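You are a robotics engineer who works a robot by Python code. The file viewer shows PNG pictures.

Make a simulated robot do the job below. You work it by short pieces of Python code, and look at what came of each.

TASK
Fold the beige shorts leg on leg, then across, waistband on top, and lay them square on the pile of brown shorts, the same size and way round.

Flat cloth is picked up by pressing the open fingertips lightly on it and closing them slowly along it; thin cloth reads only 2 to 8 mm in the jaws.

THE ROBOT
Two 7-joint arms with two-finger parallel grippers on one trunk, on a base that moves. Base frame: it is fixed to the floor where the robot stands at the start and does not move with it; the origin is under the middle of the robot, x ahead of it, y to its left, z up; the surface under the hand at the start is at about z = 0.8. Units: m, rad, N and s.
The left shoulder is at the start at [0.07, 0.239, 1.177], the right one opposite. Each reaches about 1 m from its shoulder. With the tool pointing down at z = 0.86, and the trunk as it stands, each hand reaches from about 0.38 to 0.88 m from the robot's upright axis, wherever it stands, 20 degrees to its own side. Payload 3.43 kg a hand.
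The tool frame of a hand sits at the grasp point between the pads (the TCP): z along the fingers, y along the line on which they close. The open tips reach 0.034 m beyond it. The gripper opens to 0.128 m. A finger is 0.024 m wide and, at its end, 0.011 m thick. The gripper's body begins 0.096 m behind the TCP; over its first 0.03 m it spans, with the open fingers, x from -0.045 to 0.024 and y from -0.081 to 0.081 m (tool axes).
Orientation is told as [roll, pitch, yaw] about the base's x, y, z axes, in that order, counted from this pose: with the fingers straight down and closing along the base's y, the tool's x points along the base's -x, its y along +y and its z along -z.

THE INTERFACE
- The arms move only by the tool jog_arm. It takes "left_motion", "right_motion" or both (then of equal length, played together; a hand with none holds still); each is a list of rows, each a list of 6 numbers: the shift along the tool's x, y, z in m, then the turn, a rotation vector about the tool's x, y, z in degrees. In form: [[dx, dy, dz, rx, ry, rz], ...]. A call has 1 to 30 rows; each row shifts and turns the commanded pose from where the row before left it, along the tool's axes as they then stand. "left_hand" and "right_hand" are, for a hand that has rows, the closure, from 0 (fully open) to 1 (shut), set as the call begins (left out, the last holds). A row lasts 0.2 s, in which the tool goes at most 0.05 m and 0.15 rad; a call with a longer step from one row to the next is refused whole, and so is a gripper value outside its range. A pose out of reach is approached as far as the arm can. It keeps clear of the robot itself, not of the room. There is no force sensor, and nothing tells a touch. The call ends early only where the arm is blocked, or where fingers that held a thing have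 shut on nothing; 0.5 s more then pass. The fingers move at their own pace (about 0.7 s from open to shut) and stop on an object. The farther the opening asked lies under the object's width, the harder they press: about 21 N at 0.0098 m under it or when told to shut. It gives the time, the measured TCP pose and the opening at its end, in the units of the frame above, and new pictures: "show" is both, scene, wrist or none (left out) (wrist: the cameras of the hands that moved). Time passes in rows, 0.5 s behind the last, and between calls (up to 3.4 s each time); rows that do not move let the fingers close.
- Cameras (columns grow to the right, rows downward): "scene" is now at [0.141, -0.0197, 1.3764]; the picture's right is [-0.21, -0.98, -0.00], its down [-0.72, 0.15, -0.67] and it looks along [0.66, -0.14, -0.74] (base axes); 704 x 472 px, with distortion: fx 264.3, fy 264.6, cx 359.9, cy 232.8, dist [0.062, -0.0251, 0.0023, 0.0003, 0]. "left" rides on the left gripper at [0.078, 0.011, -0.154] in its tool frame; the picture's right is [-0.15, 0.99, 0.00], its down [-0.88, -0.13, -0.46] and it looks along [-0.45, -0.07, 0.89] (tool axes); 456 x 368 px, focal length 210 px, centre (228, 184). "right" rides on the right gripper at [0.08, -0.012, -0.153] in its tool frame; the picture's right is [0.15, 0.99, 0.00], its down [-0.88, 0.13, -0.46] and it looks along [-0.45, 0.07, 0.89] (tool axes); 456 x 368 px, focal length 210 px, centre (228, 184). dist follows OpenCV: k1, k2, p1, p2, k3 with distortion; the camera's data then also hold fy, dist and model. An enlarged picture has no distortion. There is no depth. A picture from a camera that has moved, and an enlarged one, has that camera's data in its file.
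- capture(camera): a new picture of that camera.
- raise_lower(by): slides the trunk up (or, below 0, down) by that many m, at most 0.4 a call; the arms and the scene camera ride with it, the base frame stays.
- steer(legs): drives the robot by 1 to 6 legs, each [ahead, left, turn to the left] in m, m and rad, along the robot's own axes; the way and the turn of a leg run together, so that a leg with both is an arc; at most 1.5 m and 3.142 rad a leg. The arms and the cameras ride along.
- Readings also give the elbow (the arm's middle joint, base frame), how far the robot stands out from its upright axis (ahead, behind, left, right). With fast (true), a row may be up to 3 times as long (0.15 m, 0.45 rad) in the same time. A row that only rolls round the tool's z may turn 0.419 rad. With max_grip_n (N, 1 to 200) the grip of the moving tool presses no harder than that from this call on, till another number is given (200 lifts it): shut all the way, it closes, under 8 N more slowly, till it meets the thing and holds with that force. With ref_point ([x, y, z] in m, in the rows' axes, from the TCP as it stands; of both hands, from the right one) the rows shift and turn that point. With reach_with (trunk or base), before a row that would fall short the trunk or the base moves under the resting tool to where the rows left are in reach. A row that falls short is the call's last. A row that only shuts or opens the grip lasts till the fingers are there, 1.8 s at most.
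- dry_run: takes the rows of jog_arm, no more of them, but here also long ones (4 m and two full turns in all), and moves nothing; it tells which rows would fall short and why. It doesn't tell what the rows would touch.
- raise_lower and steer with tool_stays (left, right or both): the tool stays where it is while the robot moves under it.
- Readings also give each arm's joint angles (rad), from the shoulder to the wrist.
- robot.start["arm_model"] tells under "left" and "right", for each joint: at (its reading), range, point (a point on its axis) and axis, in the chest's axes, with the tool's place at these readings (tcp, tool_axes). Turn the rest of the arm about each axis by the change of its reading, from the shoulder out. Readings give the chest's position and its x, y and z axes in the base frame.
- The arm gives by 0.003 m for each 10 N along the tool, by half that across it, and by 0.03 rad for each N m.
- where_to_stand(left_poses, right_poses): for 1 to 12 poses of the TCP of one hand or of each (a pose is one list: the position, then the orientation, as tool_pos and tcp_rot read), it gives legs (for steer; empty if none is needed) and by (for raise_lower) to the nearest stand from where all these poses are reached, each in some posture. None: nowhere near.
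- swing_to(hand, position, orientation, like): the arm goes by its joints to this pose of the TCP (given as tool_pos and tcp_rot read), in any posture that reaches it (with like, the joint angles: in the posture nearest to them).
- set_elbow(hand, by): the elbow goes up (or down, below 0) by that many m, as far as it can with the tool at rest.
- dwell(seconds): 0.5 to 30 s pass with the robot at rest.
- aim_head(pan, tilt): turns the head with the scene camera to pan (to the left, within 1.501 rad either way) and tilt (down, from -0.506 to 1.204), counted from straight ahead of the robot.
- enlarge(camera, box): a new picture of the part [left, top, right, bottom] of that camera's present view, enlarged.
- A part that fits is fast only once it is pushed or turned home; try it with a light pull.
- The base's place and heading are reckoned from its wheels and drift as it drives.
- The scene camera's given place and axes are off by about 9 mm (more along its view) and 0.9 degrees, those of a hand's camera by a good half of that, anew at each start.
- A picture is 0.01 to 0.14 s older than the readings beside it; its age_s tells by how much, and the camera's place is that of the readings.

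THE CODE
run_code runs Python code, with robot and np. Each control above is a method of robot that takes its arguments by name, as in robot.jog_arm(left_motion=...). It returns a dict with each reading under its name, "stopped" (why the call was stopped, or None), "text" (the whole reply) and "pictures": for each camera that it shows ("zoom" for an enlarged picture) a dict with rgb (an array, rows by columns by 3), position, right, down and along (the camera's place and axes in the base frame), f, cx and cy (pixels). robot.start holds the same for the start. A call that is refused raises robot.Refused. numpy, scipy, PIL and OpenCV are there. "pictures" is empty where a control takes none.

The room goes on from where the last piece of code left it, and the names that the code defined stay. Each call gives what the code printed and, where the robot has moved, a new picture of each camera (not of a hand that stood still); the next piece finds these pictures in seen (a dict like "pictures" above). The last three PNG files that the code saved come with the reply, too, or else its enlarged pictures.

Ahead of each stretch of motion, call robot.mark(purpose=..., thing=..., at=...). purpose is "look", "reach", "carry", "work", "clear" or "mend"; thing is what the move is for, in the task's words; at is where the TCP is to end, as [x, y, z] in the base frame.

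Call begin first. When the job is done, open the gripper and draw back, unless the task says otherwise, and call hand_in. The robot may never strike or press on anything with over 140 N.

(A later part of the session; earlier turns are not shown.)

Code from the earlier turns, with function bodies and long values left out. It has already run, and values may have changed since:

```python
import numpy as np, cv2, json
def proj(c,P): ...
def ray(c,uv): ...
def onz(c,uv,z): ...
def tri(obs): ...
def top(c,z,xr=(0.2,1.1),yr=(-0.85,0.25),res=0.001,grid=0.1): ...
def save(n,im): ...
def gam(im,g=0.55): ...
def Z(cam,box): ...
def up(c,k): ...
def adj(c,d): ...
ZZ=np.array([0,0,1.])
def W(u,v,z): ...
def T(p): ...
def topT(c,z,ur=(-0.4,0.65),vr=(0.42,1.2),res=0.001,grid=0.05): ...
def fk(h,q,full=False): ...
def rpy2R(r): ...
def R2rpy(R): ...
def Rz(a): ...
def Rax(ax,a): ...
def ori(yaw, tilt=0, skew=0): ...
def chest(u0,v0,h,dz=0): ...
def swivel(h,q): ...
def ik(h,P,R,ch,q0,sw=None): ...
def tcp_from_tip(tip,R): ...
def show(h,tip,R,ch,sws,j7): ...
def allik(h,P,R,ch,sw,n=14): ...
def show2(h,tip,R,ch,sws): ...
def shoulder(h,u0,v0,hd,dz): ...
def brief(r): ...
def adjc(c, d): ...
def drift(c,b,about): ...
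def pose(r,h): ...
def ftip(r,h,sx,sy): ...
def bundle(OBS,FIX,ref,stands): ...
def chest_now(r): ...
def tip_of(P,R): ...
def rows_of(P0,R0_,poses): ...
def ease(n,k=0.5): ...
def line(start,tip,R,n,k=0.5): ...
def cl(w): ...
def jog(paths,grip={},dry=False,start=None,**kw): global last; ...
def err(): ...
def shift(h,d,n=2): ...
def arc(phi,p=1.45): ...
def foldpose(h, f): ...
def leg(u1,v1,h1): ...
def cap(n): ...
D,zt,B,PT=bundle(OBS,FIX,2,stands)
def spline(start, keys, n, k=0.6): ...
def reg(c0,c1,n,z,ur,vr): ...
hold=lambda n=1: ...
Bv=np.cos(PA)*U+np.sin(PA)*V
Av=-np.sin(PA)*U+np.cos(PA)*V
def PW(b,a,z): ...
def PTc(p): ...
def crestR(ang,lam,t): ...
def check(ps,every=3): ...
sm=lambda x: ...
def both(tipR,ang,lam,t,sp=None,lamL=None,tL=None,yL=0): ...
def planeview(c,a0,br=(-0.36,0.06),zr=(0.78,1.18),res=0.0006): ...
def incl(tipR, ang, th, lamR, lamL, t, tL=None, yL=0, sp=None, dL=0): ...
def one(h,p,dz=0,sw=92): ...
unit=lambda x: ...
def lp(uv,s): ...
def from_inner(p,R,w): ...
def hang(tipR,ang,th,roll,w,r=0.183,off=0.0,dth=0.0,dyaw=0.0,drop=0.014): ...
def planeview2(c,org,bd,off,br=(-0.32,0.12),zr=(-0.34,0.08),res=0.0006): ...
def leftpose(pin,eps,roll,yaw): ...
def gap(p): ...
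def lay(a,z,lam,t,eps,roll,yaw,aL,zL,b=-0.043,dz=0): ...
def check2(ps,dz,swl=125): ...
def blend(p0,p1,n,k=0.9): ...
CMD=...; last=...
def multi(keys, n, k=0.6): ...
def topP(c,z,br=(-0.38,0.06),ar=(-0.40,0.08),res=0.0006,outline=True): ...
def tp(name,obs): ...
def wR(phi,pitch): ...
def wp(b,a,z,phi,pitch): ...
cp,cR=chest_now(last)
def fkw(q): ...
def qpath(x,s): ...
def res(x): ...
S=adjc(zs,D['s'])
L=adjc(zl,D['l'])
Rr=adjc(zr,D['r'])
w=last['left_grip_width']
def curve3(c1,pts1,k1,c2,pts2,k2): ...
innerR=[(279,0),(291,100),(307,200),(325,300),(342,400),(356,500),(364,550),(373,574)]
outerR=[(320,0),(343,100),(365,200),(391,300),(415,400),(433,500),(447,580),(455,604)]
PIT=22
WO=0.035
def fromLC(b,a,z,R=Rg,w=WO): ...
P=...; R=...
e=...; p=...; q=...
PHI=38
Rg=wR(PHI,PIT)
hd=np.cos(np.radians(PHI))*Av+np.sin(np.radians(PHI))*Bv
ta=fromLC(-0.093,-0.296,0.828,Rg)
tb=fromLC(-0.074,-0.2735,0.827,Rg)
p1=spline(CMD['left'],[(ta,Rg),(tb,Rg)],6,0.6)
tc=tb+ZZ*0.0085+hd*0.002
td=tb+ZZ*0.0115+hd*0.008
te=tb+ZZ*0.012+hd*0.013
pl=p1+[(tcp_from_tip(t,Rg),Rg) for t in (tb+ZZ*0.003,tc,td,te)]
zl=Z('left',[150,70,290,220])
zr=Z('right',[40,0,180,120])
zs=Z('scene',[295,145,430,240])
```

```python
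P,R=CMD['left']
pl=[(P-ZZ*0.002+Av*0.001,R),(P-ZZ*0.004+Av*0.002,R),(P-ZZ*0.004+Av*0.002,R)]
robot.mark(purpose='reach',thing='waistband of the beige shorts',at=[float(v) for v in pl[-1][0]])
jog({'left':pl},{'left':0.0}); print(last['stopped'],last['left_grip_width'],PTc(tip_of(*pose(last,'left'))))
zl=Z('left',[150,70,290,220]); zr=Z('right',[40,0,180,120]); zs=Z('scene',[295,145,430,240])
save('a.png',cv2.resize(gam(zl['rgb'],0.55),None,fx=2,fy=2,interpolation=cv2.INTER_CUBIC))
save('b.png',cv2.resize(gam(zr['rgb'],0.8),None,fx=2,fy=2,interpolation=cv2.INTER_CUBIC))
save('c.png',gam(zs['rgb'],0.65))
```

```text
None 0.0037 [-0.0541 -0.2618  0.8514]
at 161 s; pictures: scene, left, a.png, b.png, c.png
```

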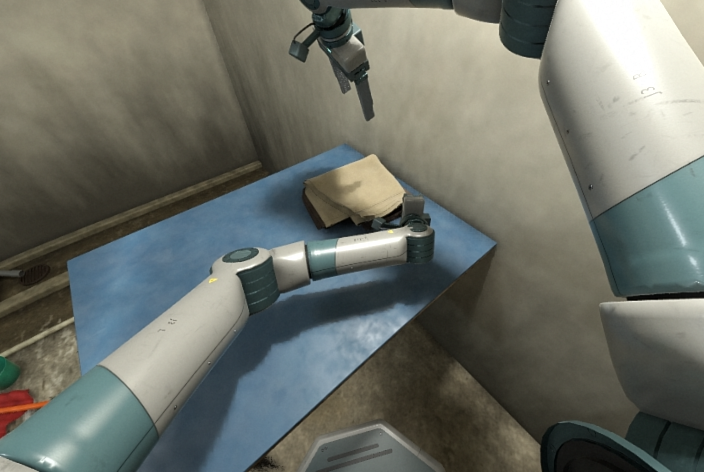

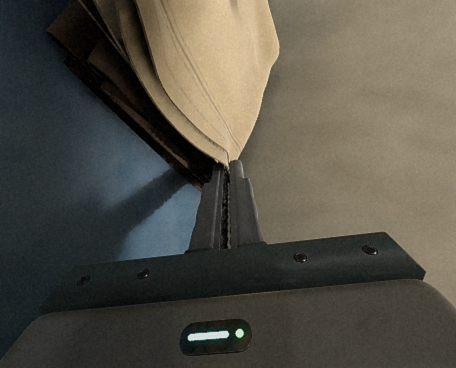

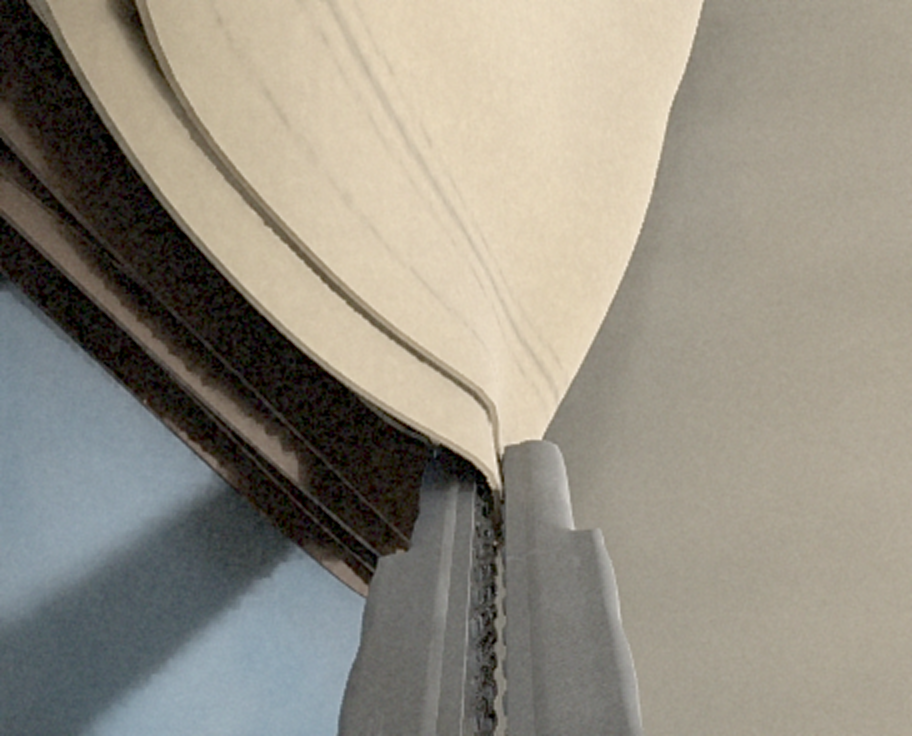

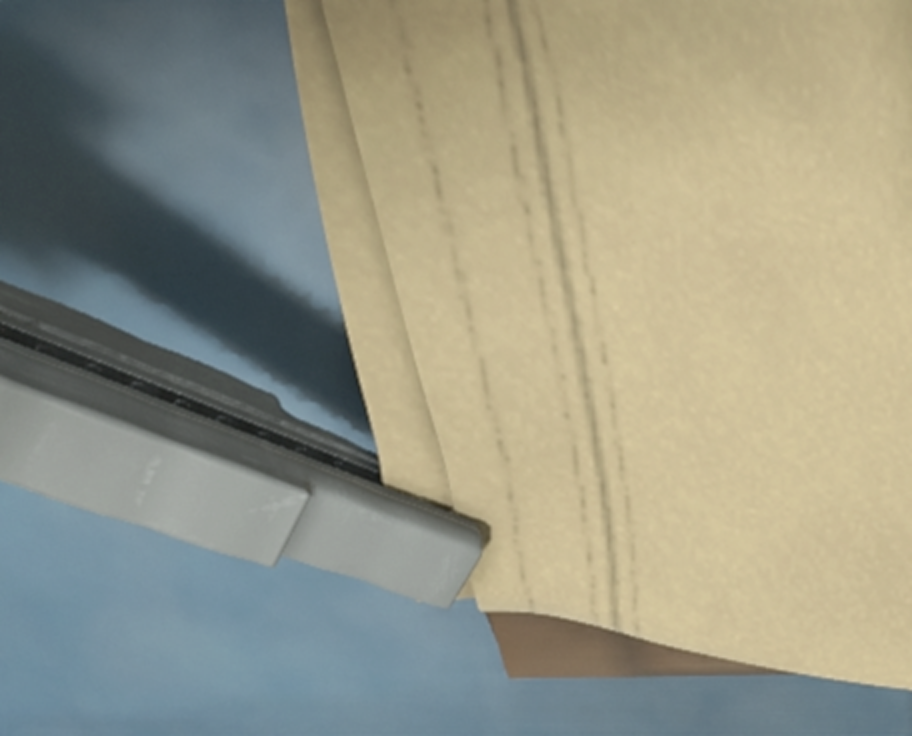

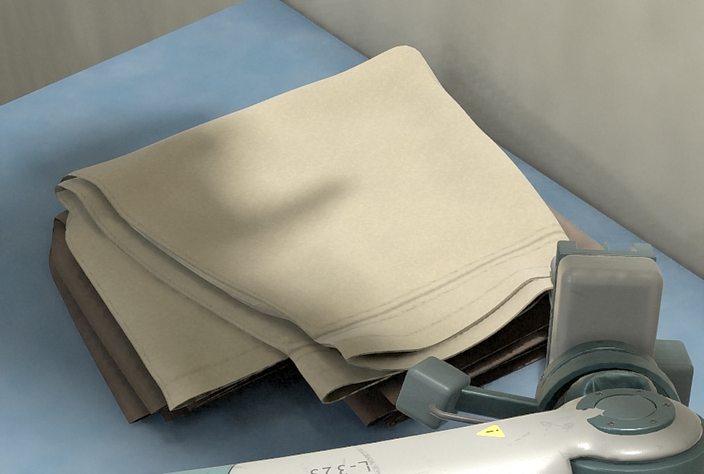

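```python
t0=tip_of(*CMD['left'])
k1=(t0+Bv*0.016+Av*0.001+ZZ*0.010,wR(PHI-3,PIT+1)); k2=(t0+Bv*0.038+Av*0.003+ZZ*0.003,wR(PHI-7,PIT+1))
pl=spline(CMD['left'],[k1,k2],9,0.7)
if jog({'left':pl},dry=True):
    robot.mark(purpose='work',thing='beige shorts, squared on the pile',at=[float(v) for v in pl[-1][0]])
    jog({'left':pl}); brief(last); print(PTc(tip_of(*pose(last,'left'))))
    zl=cap('left'); zr=Z('right',[40,0,290,160]); zs=Z('scene',[295,145,430,240])
    save('a.png',np.hstack([gam(up(zl,2),0.6),cv2.resize(gam(zr['rgb'],0.8),None,fx=2,fy=2,interpolation=cv2.INTER_CUBIC)]))
    save('b.png',topP(adjc(zs,D['s']),0.84))
    save('c.png',gam(zs['rgb'],0.65))
```

```text
dry: every row is in reach
stopped: None clock 163.1
  left tcpT [0.5118 0.68   0.8671] tipT [0.5305 0.7051 0.8538] rot [  67.     0.  -142.2] grip 0.0037 elbT [0.055 0.595 0.993] q [1.073, -0.365, -1.559, 1.089, -0.101, -1.297, -0.066]
  right tcpT [0.4262 0.8576 1.1286] tipT [0.4408 0.8642 1.0986] rot [  16.4  -23.1 -117.9] grip 0.1002 elbT [0.392 0.476 1.35 ] q [2.019, 0.206, -2.016, 1.094, -1.518, 1.436, -1.063]
  base uv [-0.0847  0.2036] h -27.07 out [0.88, 0.3, 0.32, 0.39] chest [0.2198, 0.0199, 1.178]
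[-0.0168 -0.2587  0.8538]
at 166 s; pictures: scene, left, a.png, b.png, c.png
```

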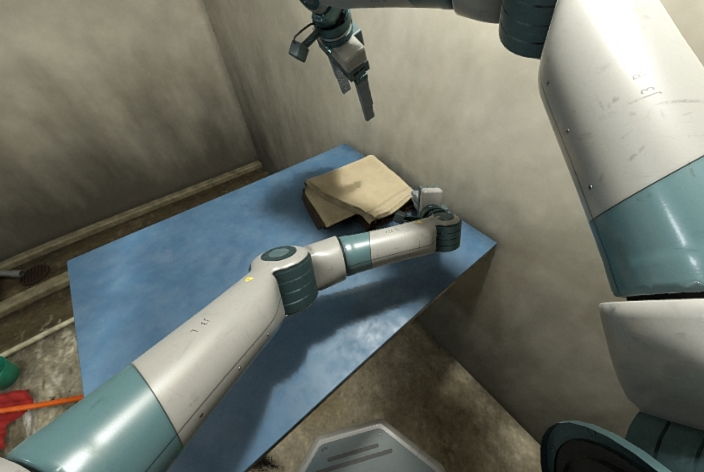

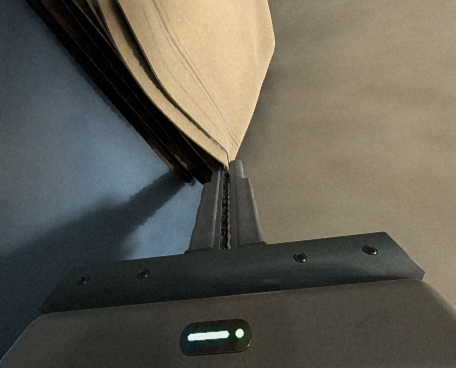

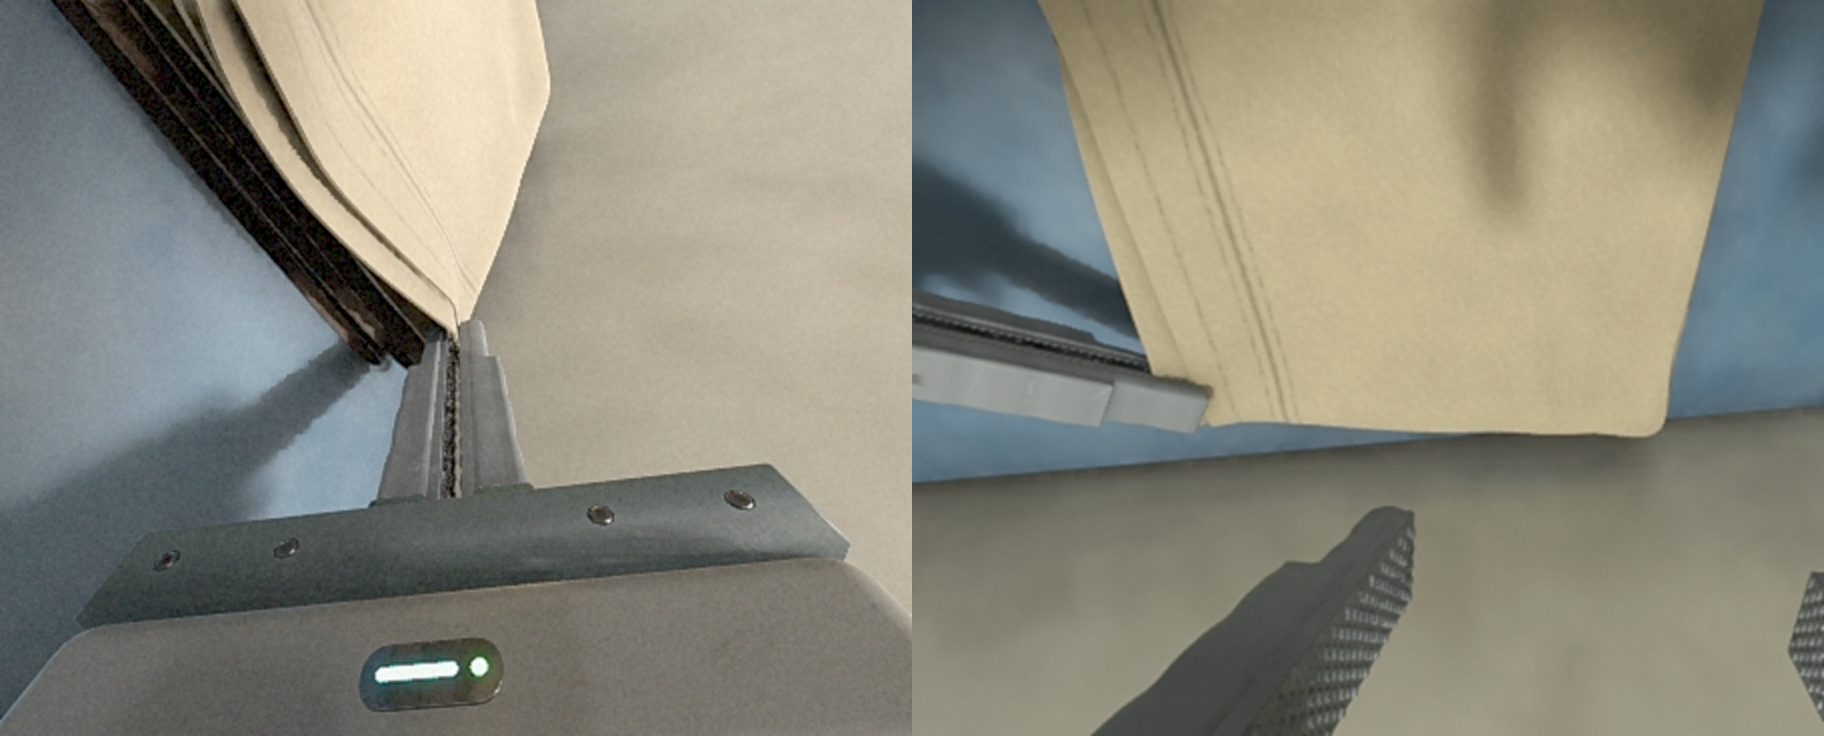

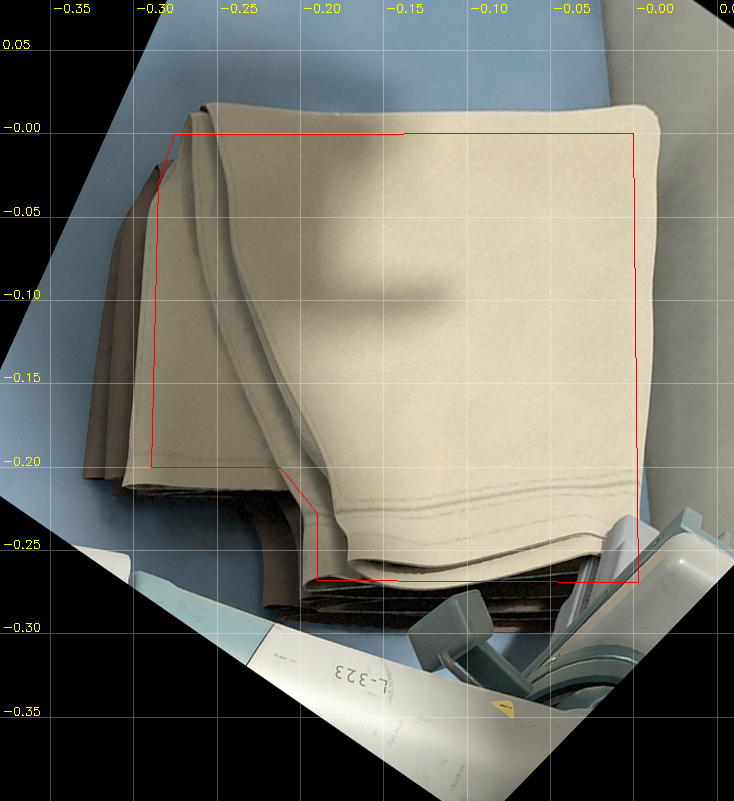

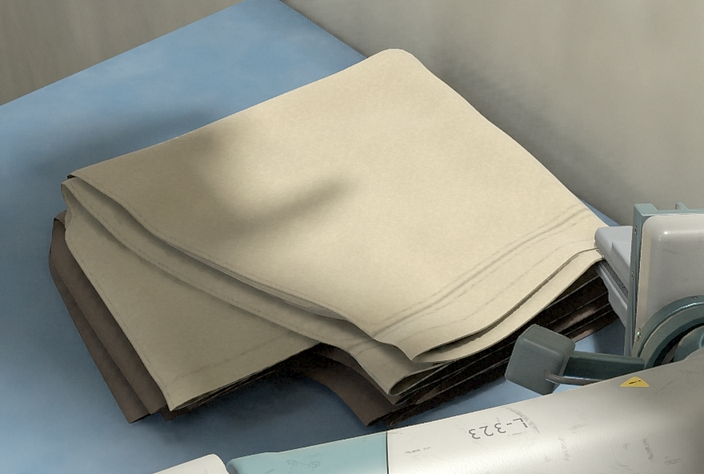

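```python
t0=tip_of(*CMD['left']); R=CMD['left'][1]; hz=R[:,2].copy(); hz[2]=0; hz/=np.linalg.norm(hz)
p1=hold(3)['left']+line(CMD['left'],t0-hz*0.055+ZZ*0.002,R,5,0.5)
p2=spline(p1[-1],[(t0-hz*0.10-Bv*0.02+ZZ*0.05,wR(38,23)),(PW(-0.19,-0.40,0.99),wR(48,23))],9,0.6)
q=np.array(last['left_joint angles'])
for p in (p1+p2)[3::2]+[p2[-1]]:
    q,e,el,sw=ik('left',*p,(cp,cR),q,None); print(PTc(tip_of(*p)).round(3),q.round(2),round(e,4),el.round(2))
if jog({'left':p1+p2},dry=True):
    robot.mark(purpose='clear',thing='beige shorts',at=[float(v) for v in p2[-1][0]])
    jog({'left':p1},{'left':0.034}); print(last['stopped'],last['left_grip_width'])
    if last['stopped'] is None:
        zl=cap('left')
        jog({'left':p2},{'left':0.10})
    brief(last)
    zl2=cap('left'); zr=Z('right',[40,0,290,160]); zs=Z('scene',[295,145,430,240])
    save('a.png',np.hstack([gam(up(zl,2),0.6),gam(up(zl2,2),0.6)]))
    save('b.png',topP(adjc(zs,D['s']),0.84))
    save('c.png',gam(zs['rgb'],0.65))
```

```text
[-0.019 -0.267  0.855] [ 1.07 -0.38 -1.56  1.08 -0.1  -1.31 -0.06] 0.0 [0.06 0.59 0.99]
[-0.032 -0.29   0.855] [ 1.05 -0.35 -1.58  1.19 -0.12 -1.39 -0.06] 0.0 [0.05 0.6  0.98]
[-0.043 -0.308  0.856] [ 1.04 -0.34 -1.59  1.26 -0.13 -1.45 -0.06] 0.0 [0.04 0.6  0.98]
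[-0.061 -0.326  0.878] [ 1.05 -0.28 -1.58  1.44 -0.11 -1.52 -0.09] 0.0 [0.03 0.62 0.98]
[-0.096 -0.353  0.914] [ 1.09 -0.19 -1.57  1.7  -0.06 -1.61 -0.15] 0.0 [0.   0.65 0.98]
[-0.141 -0.379  0.953] [ 1.12 -0.11 -1.55  1.94 -0.02 -1.71 -0.19] 0.0 [-0.02  0.68  0.99]
[-0.179 -0.396  0.982] [ 1.15 -0.06 -1.52  2.12  0.03 -1.78 -0.22] 0.0 [-0.04  0.7   1.  ]
[-0.19 -0.4   0.99] [ 1.16 -0.04 -1.51  2.17  0.05 -1.8  -0.23] 0.0 [-0.04  0.7   1.01]
dry: every row is in reach
None 0.0338
stopped: None clock 175.6
  left tcpT [0.3176 0.5643 1.0022] tipT [0.3427 0.5829 0.9889] rot [  67.    -0.1 -158.9] grip 0.1003 elbT [-0.044  0.701  1.007] q [1.155, -0.035, -1.51, 2.192, 0.044, -1.806, -0.225]
  right tcpT [0.4256 0.8575 1.1285] tipT [0.4402 0.8641 1.0985] rot [  16.4  -23.1 -117.9] grip 0.1002 elbT [0.392 0.476 1.35 ] q [2.019, 0.206, -2.014, 1.094, -1.518, 1.436, -1.065]
  base uv [-0.0847  0.2035] h -27.07 out [0.88, 0.3, 0.3, 0.39] chest [0.2202, 0.0207, 1.1775]
at 176 s; pictures: scene, left, a.png, b.png, c.png
```

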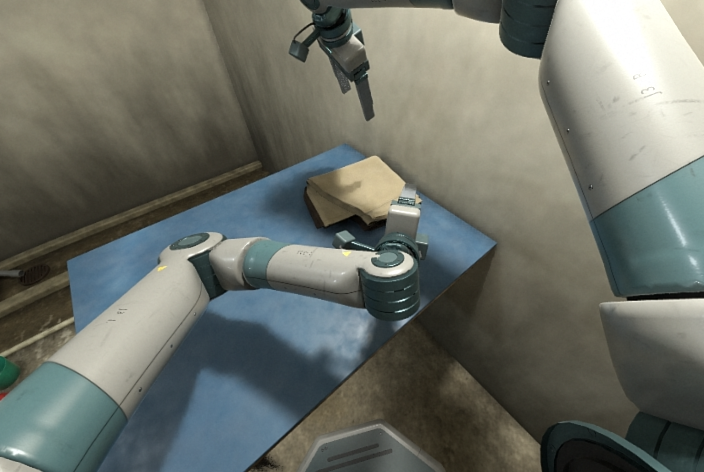

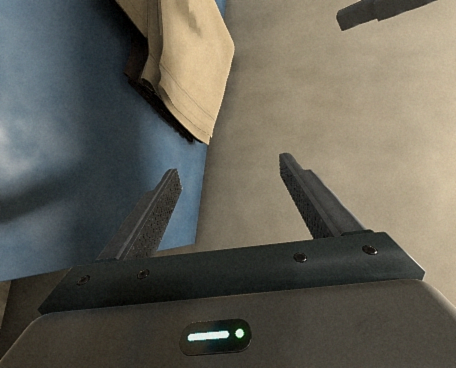

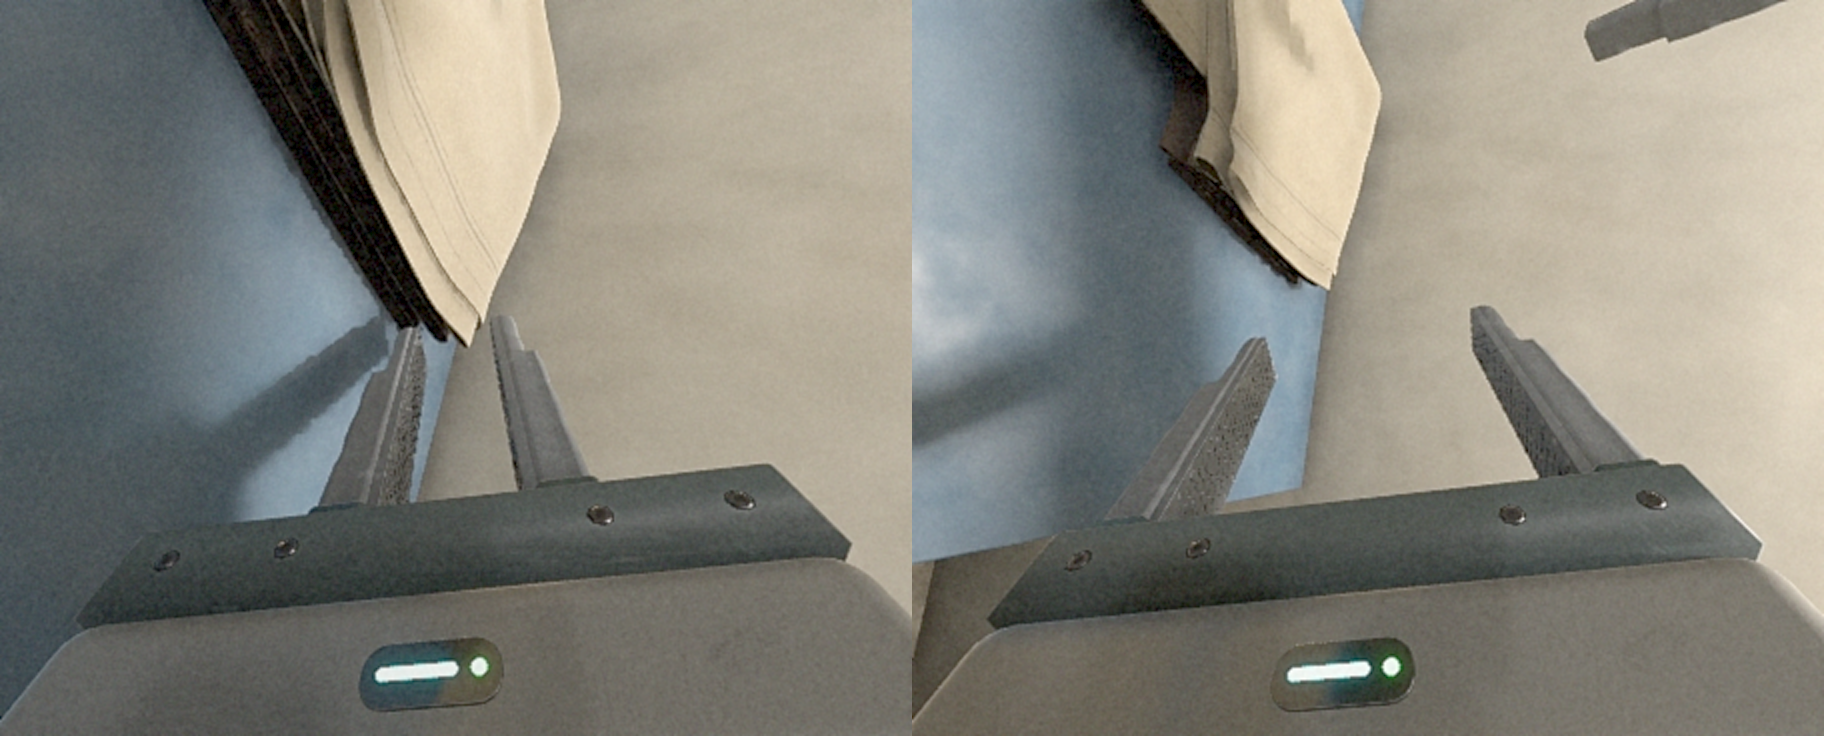

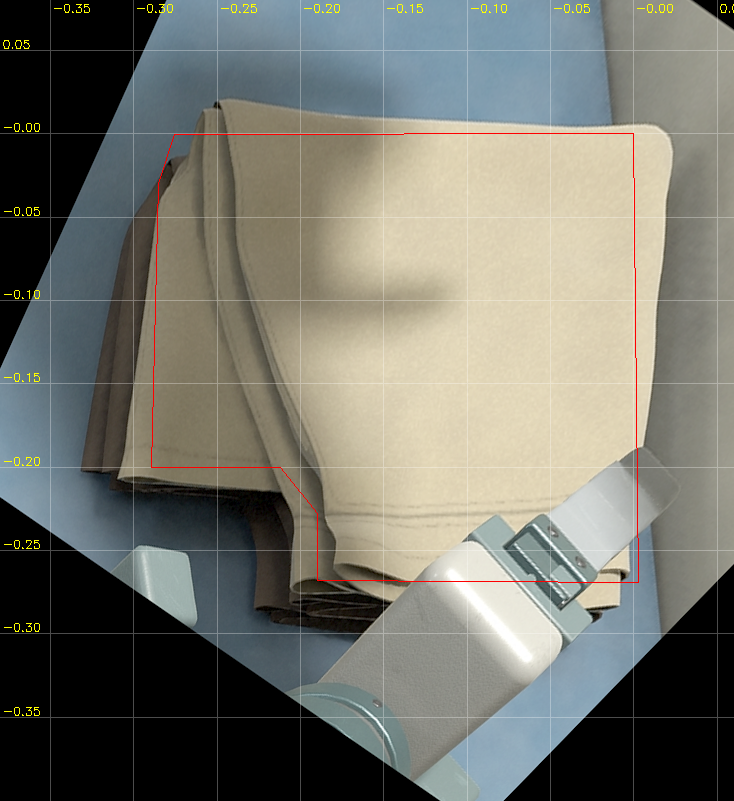

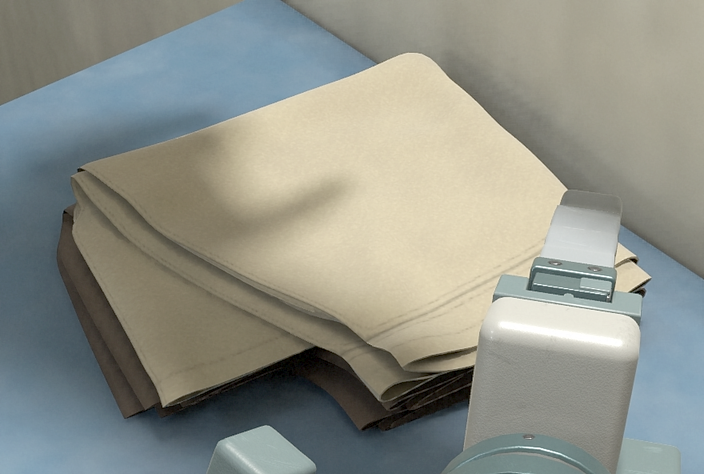

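```python
zl=Z('left',[90,0,260,160]); zr=Z('right',[60,0,290,150]); zs=Z('scene',[297,147,425,233])
save('a.png',cv2.resize(gam(zl['rgb'],0.5),None,fx=3,fy=3,interpolation=cv2.INTER_CUBIC))
save('b.png',cv2.resize(gam(zr['rgb'],0.8),None,fx=2,fy=2,interpolation=cv2.INTER_CUBIC))
save('c.png',cv2.resize(gam(zs['rgb'],0.55),None,fx=2,fy=2,interpolation=cv2.INTER_CUBIC))
```

```text
at 176 s; pictures: a.png, b.png, c.png
```

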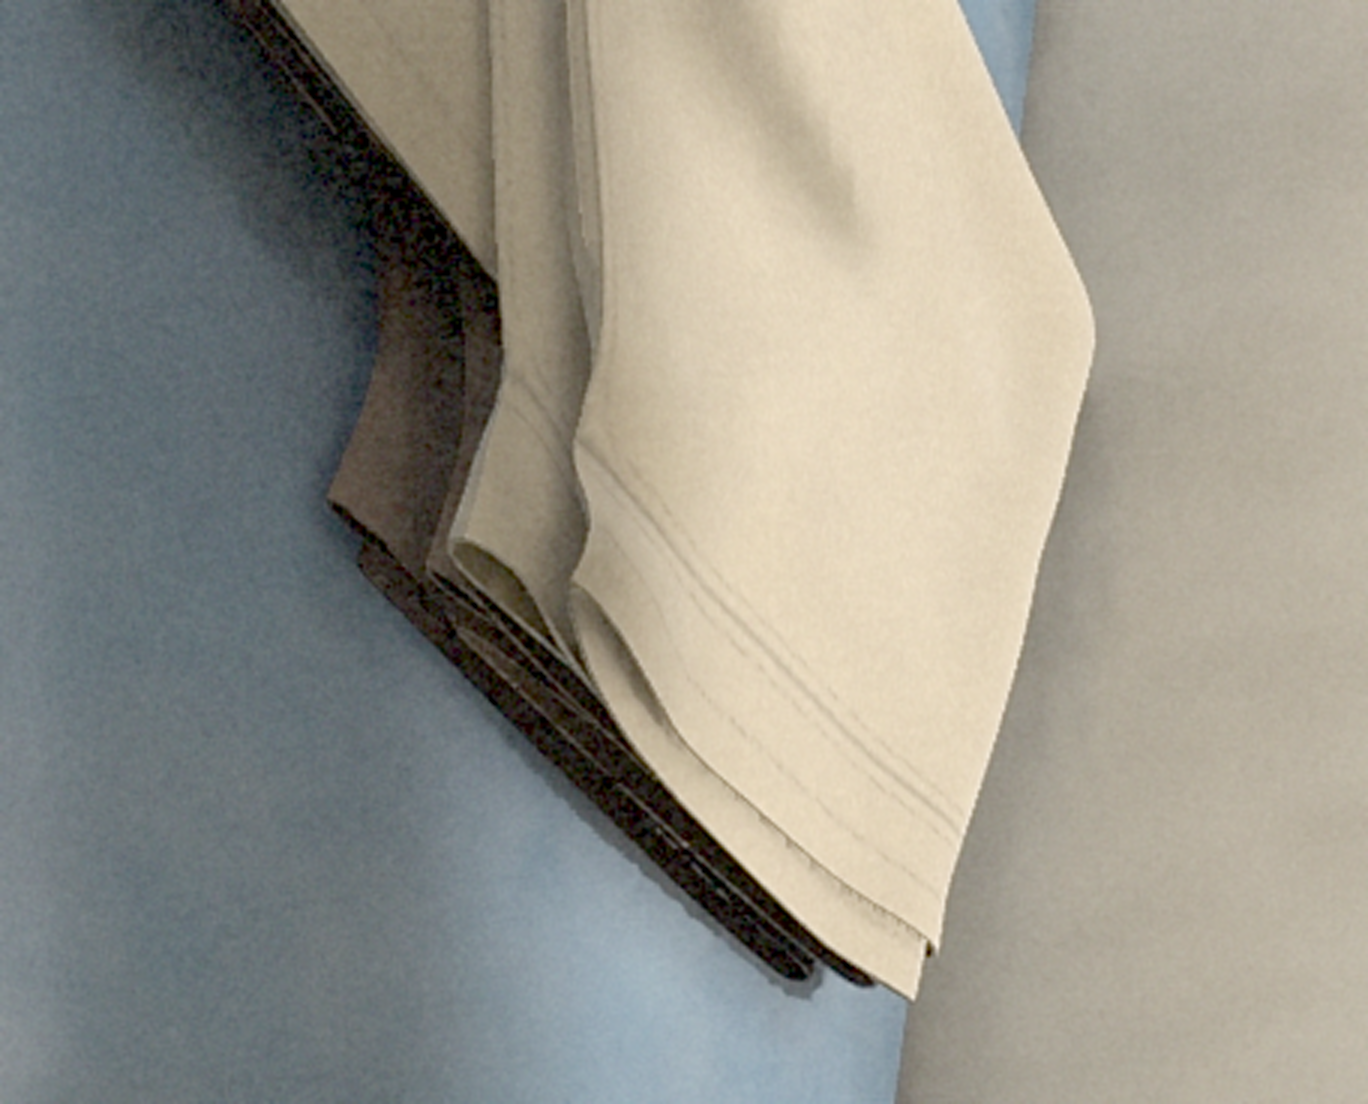

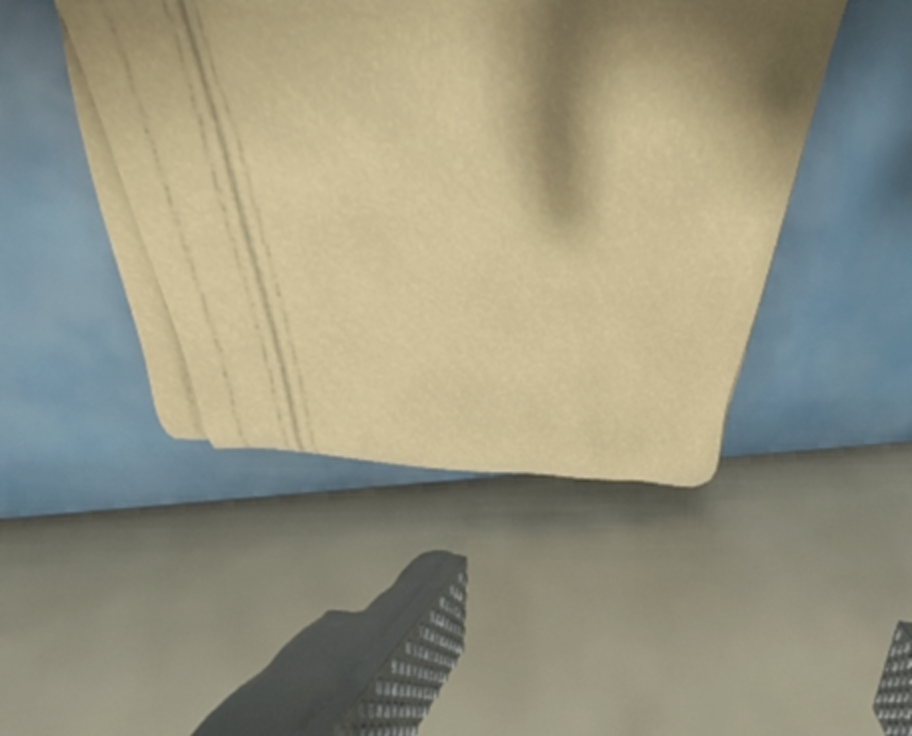

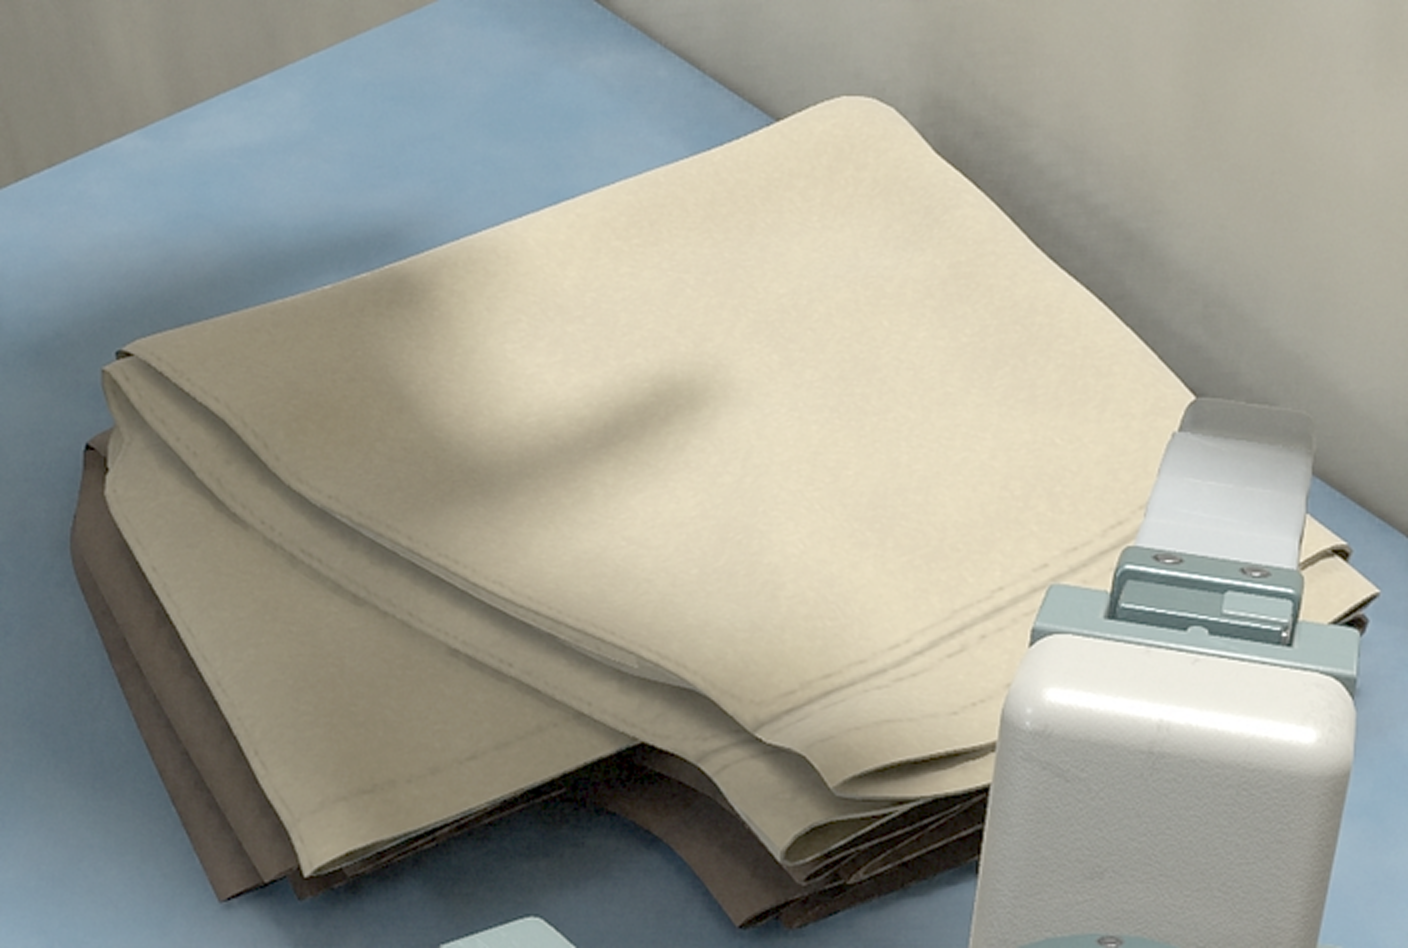

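```python
S=adjc(zs,D['s']); L=adjc(zl,D['l']); Rr=adjc(zr,D['r'])
s_=lambda x,y:(S,np.array((x,y))/2); l_=lambda x,y:(L,np.array((x,y))/3); r_=lambda x,y:(Rr,np.array((x,y))/2)
nl=tp('brown NL (was -0.193,-0.268)',[s_(800,882),l_(427,570)])
tp('brown NL low (was -0.204,-0.260)',[s_(742,926),l_(328,499)])
nr=tp('brown NR (was 0,-0.268)',[s_(1366,622),l_(868,984)])
print('pile turned',np.degrees(np.arctan2((nr-nl)@Av,(nr-nl)@Bv)))
fr=tp('beige far right',[s_(865,97),l_(1094,335),r_(705,484)])
wc=tp('beige waist centre outer',[s_(1348,550),l_(937,950),r_(213,447)])
wi=tp('beige waist centre inner',[s_(1379,594),l_(914,998),r_(170,437)])
wb=tp('B waist',[s_(783,860),l_(450,547)]); wa=tp('A waist',[s_(838,788),l_(573,582)])
print('hem',PTc(onz(S,np.array((304,874))/2,0.832)).round(3),'far left',PTc(onz(S,np.array((120,353))/2,0.842)).round(3))
print('brown low hem',PTc(onz(S,np.array((220,901))/2,0.802)).round(3),'brown top hem',PTc(onz(S,np.array((264,884))/2,0.817)).round(3))
print('right edge angle',-np.degrees(np.arctan2((fr-wc)@Bv,(fr-wc)@Av)))
full=cap('scene'); save('a.png',gam(up(full,2),0.7))
```

```text
brown NL (was -0.193,-0.268) [-0.2033 -0.2777  0.8349] [0.0001, 0.0001]
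brown NL low (was -0.204,-0.260) [-0.2148 -0.2678  0.8165] [0.0003, 0.0003]
brown NR (was 0,-0.268) [-0.004  -0.277   0.8213] [0.0002, 0.0002]
pile turned 0.22209023636328734
beige far right [ 0.0072 -0.0216  0.857 ] [0.0031, 0.0009, 0.0025]
beige waist centre outer [-0.0069 -0.2681  0.846 ] [0.0021, 0.0012, 0.0015]
beige waist centre inner [-0.0108 -0.2858  0.8437] [0.0017, 0.0007, 0.0015]
B waist [-0.2104 -0.2803  0.8494] [0.0005, 0.0005]
A waist [-0.1898 -0.2745  0.8595] [0.0003, 0.0003]
hem [-0.307 -0.199  0.832] far left [-0.251  0.015  0.842]
brown low hem [-0.32  -0.169  0.802] brown top hem [-0.312 -0.183  0.817]
right edge angle -3.293849102626996
at 176 s; pictures: a.png
```

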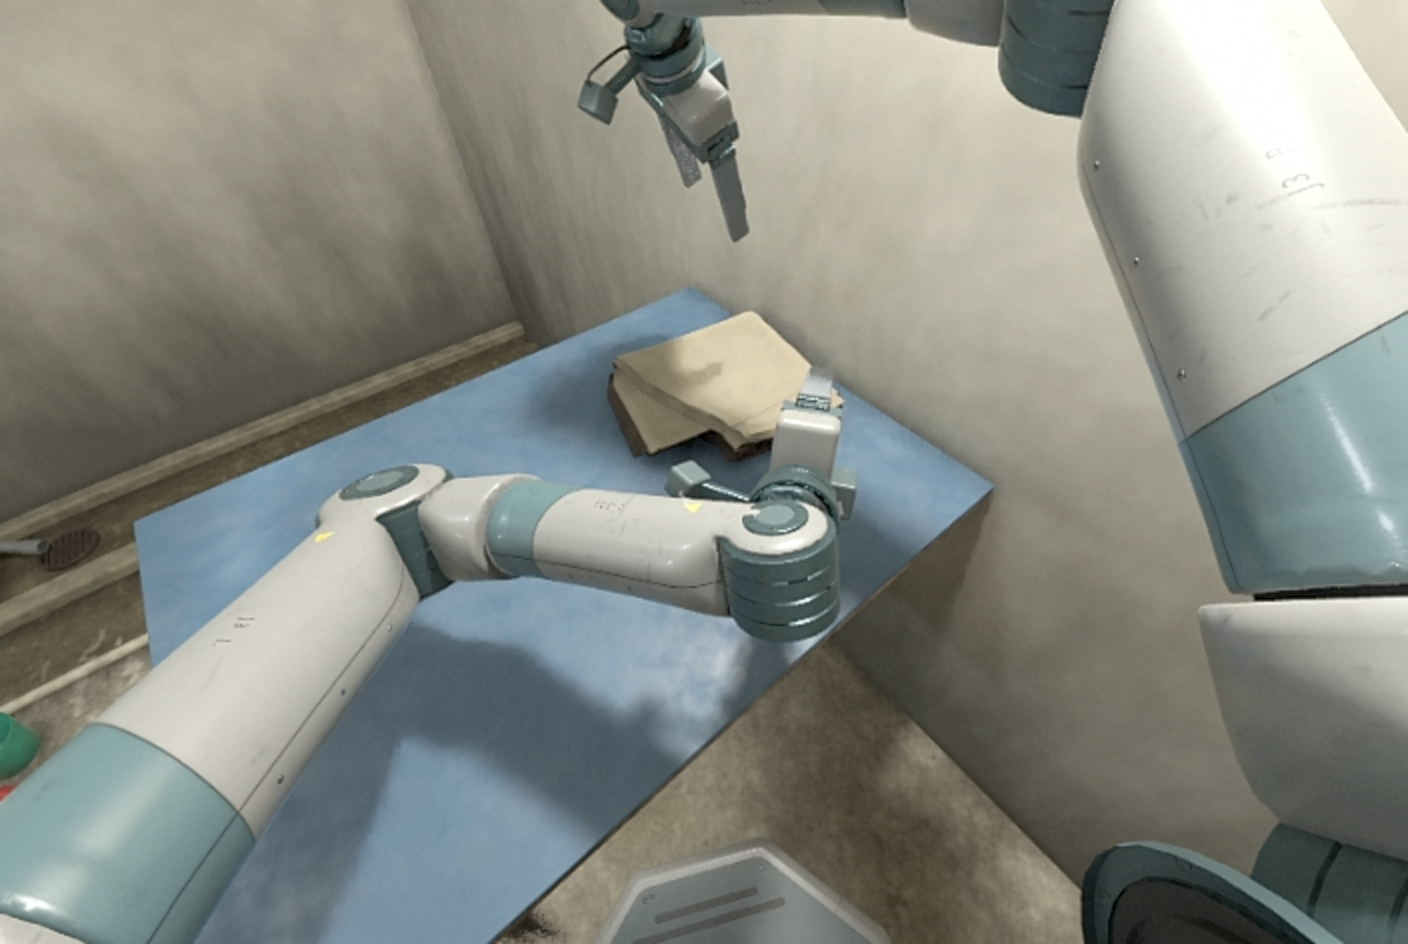

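```python
a_=onz(S,np.array((800,882))/2,0.8235); b_=onz(S,np.array((1366,622))/2,0.8225)
print('NL',PTc(a_).round(4),'NR',PTc(b_).round(4),'turn',np.degrees(np.arctan2((b_-a_)@Av,(b_-a_)@Bv)).round(1))
for h in ('left','right'): print(h,PTc(tip_of(*pose(last,h))).round(3),last[h+'_grip_width'])
```

```text
NL [-0.1971 -0.2691  0.8235] NR [-0.0052 -0.2781  0.8225] turn -2.7
left [-0.192 -0.398  0.989] 0.1003
right [-0.122 -0.109  1.098] 0.1002
at 176 s; pictures: none, as the robot has not moved
```

Request:
hand_in()

```text
Handed in.
```

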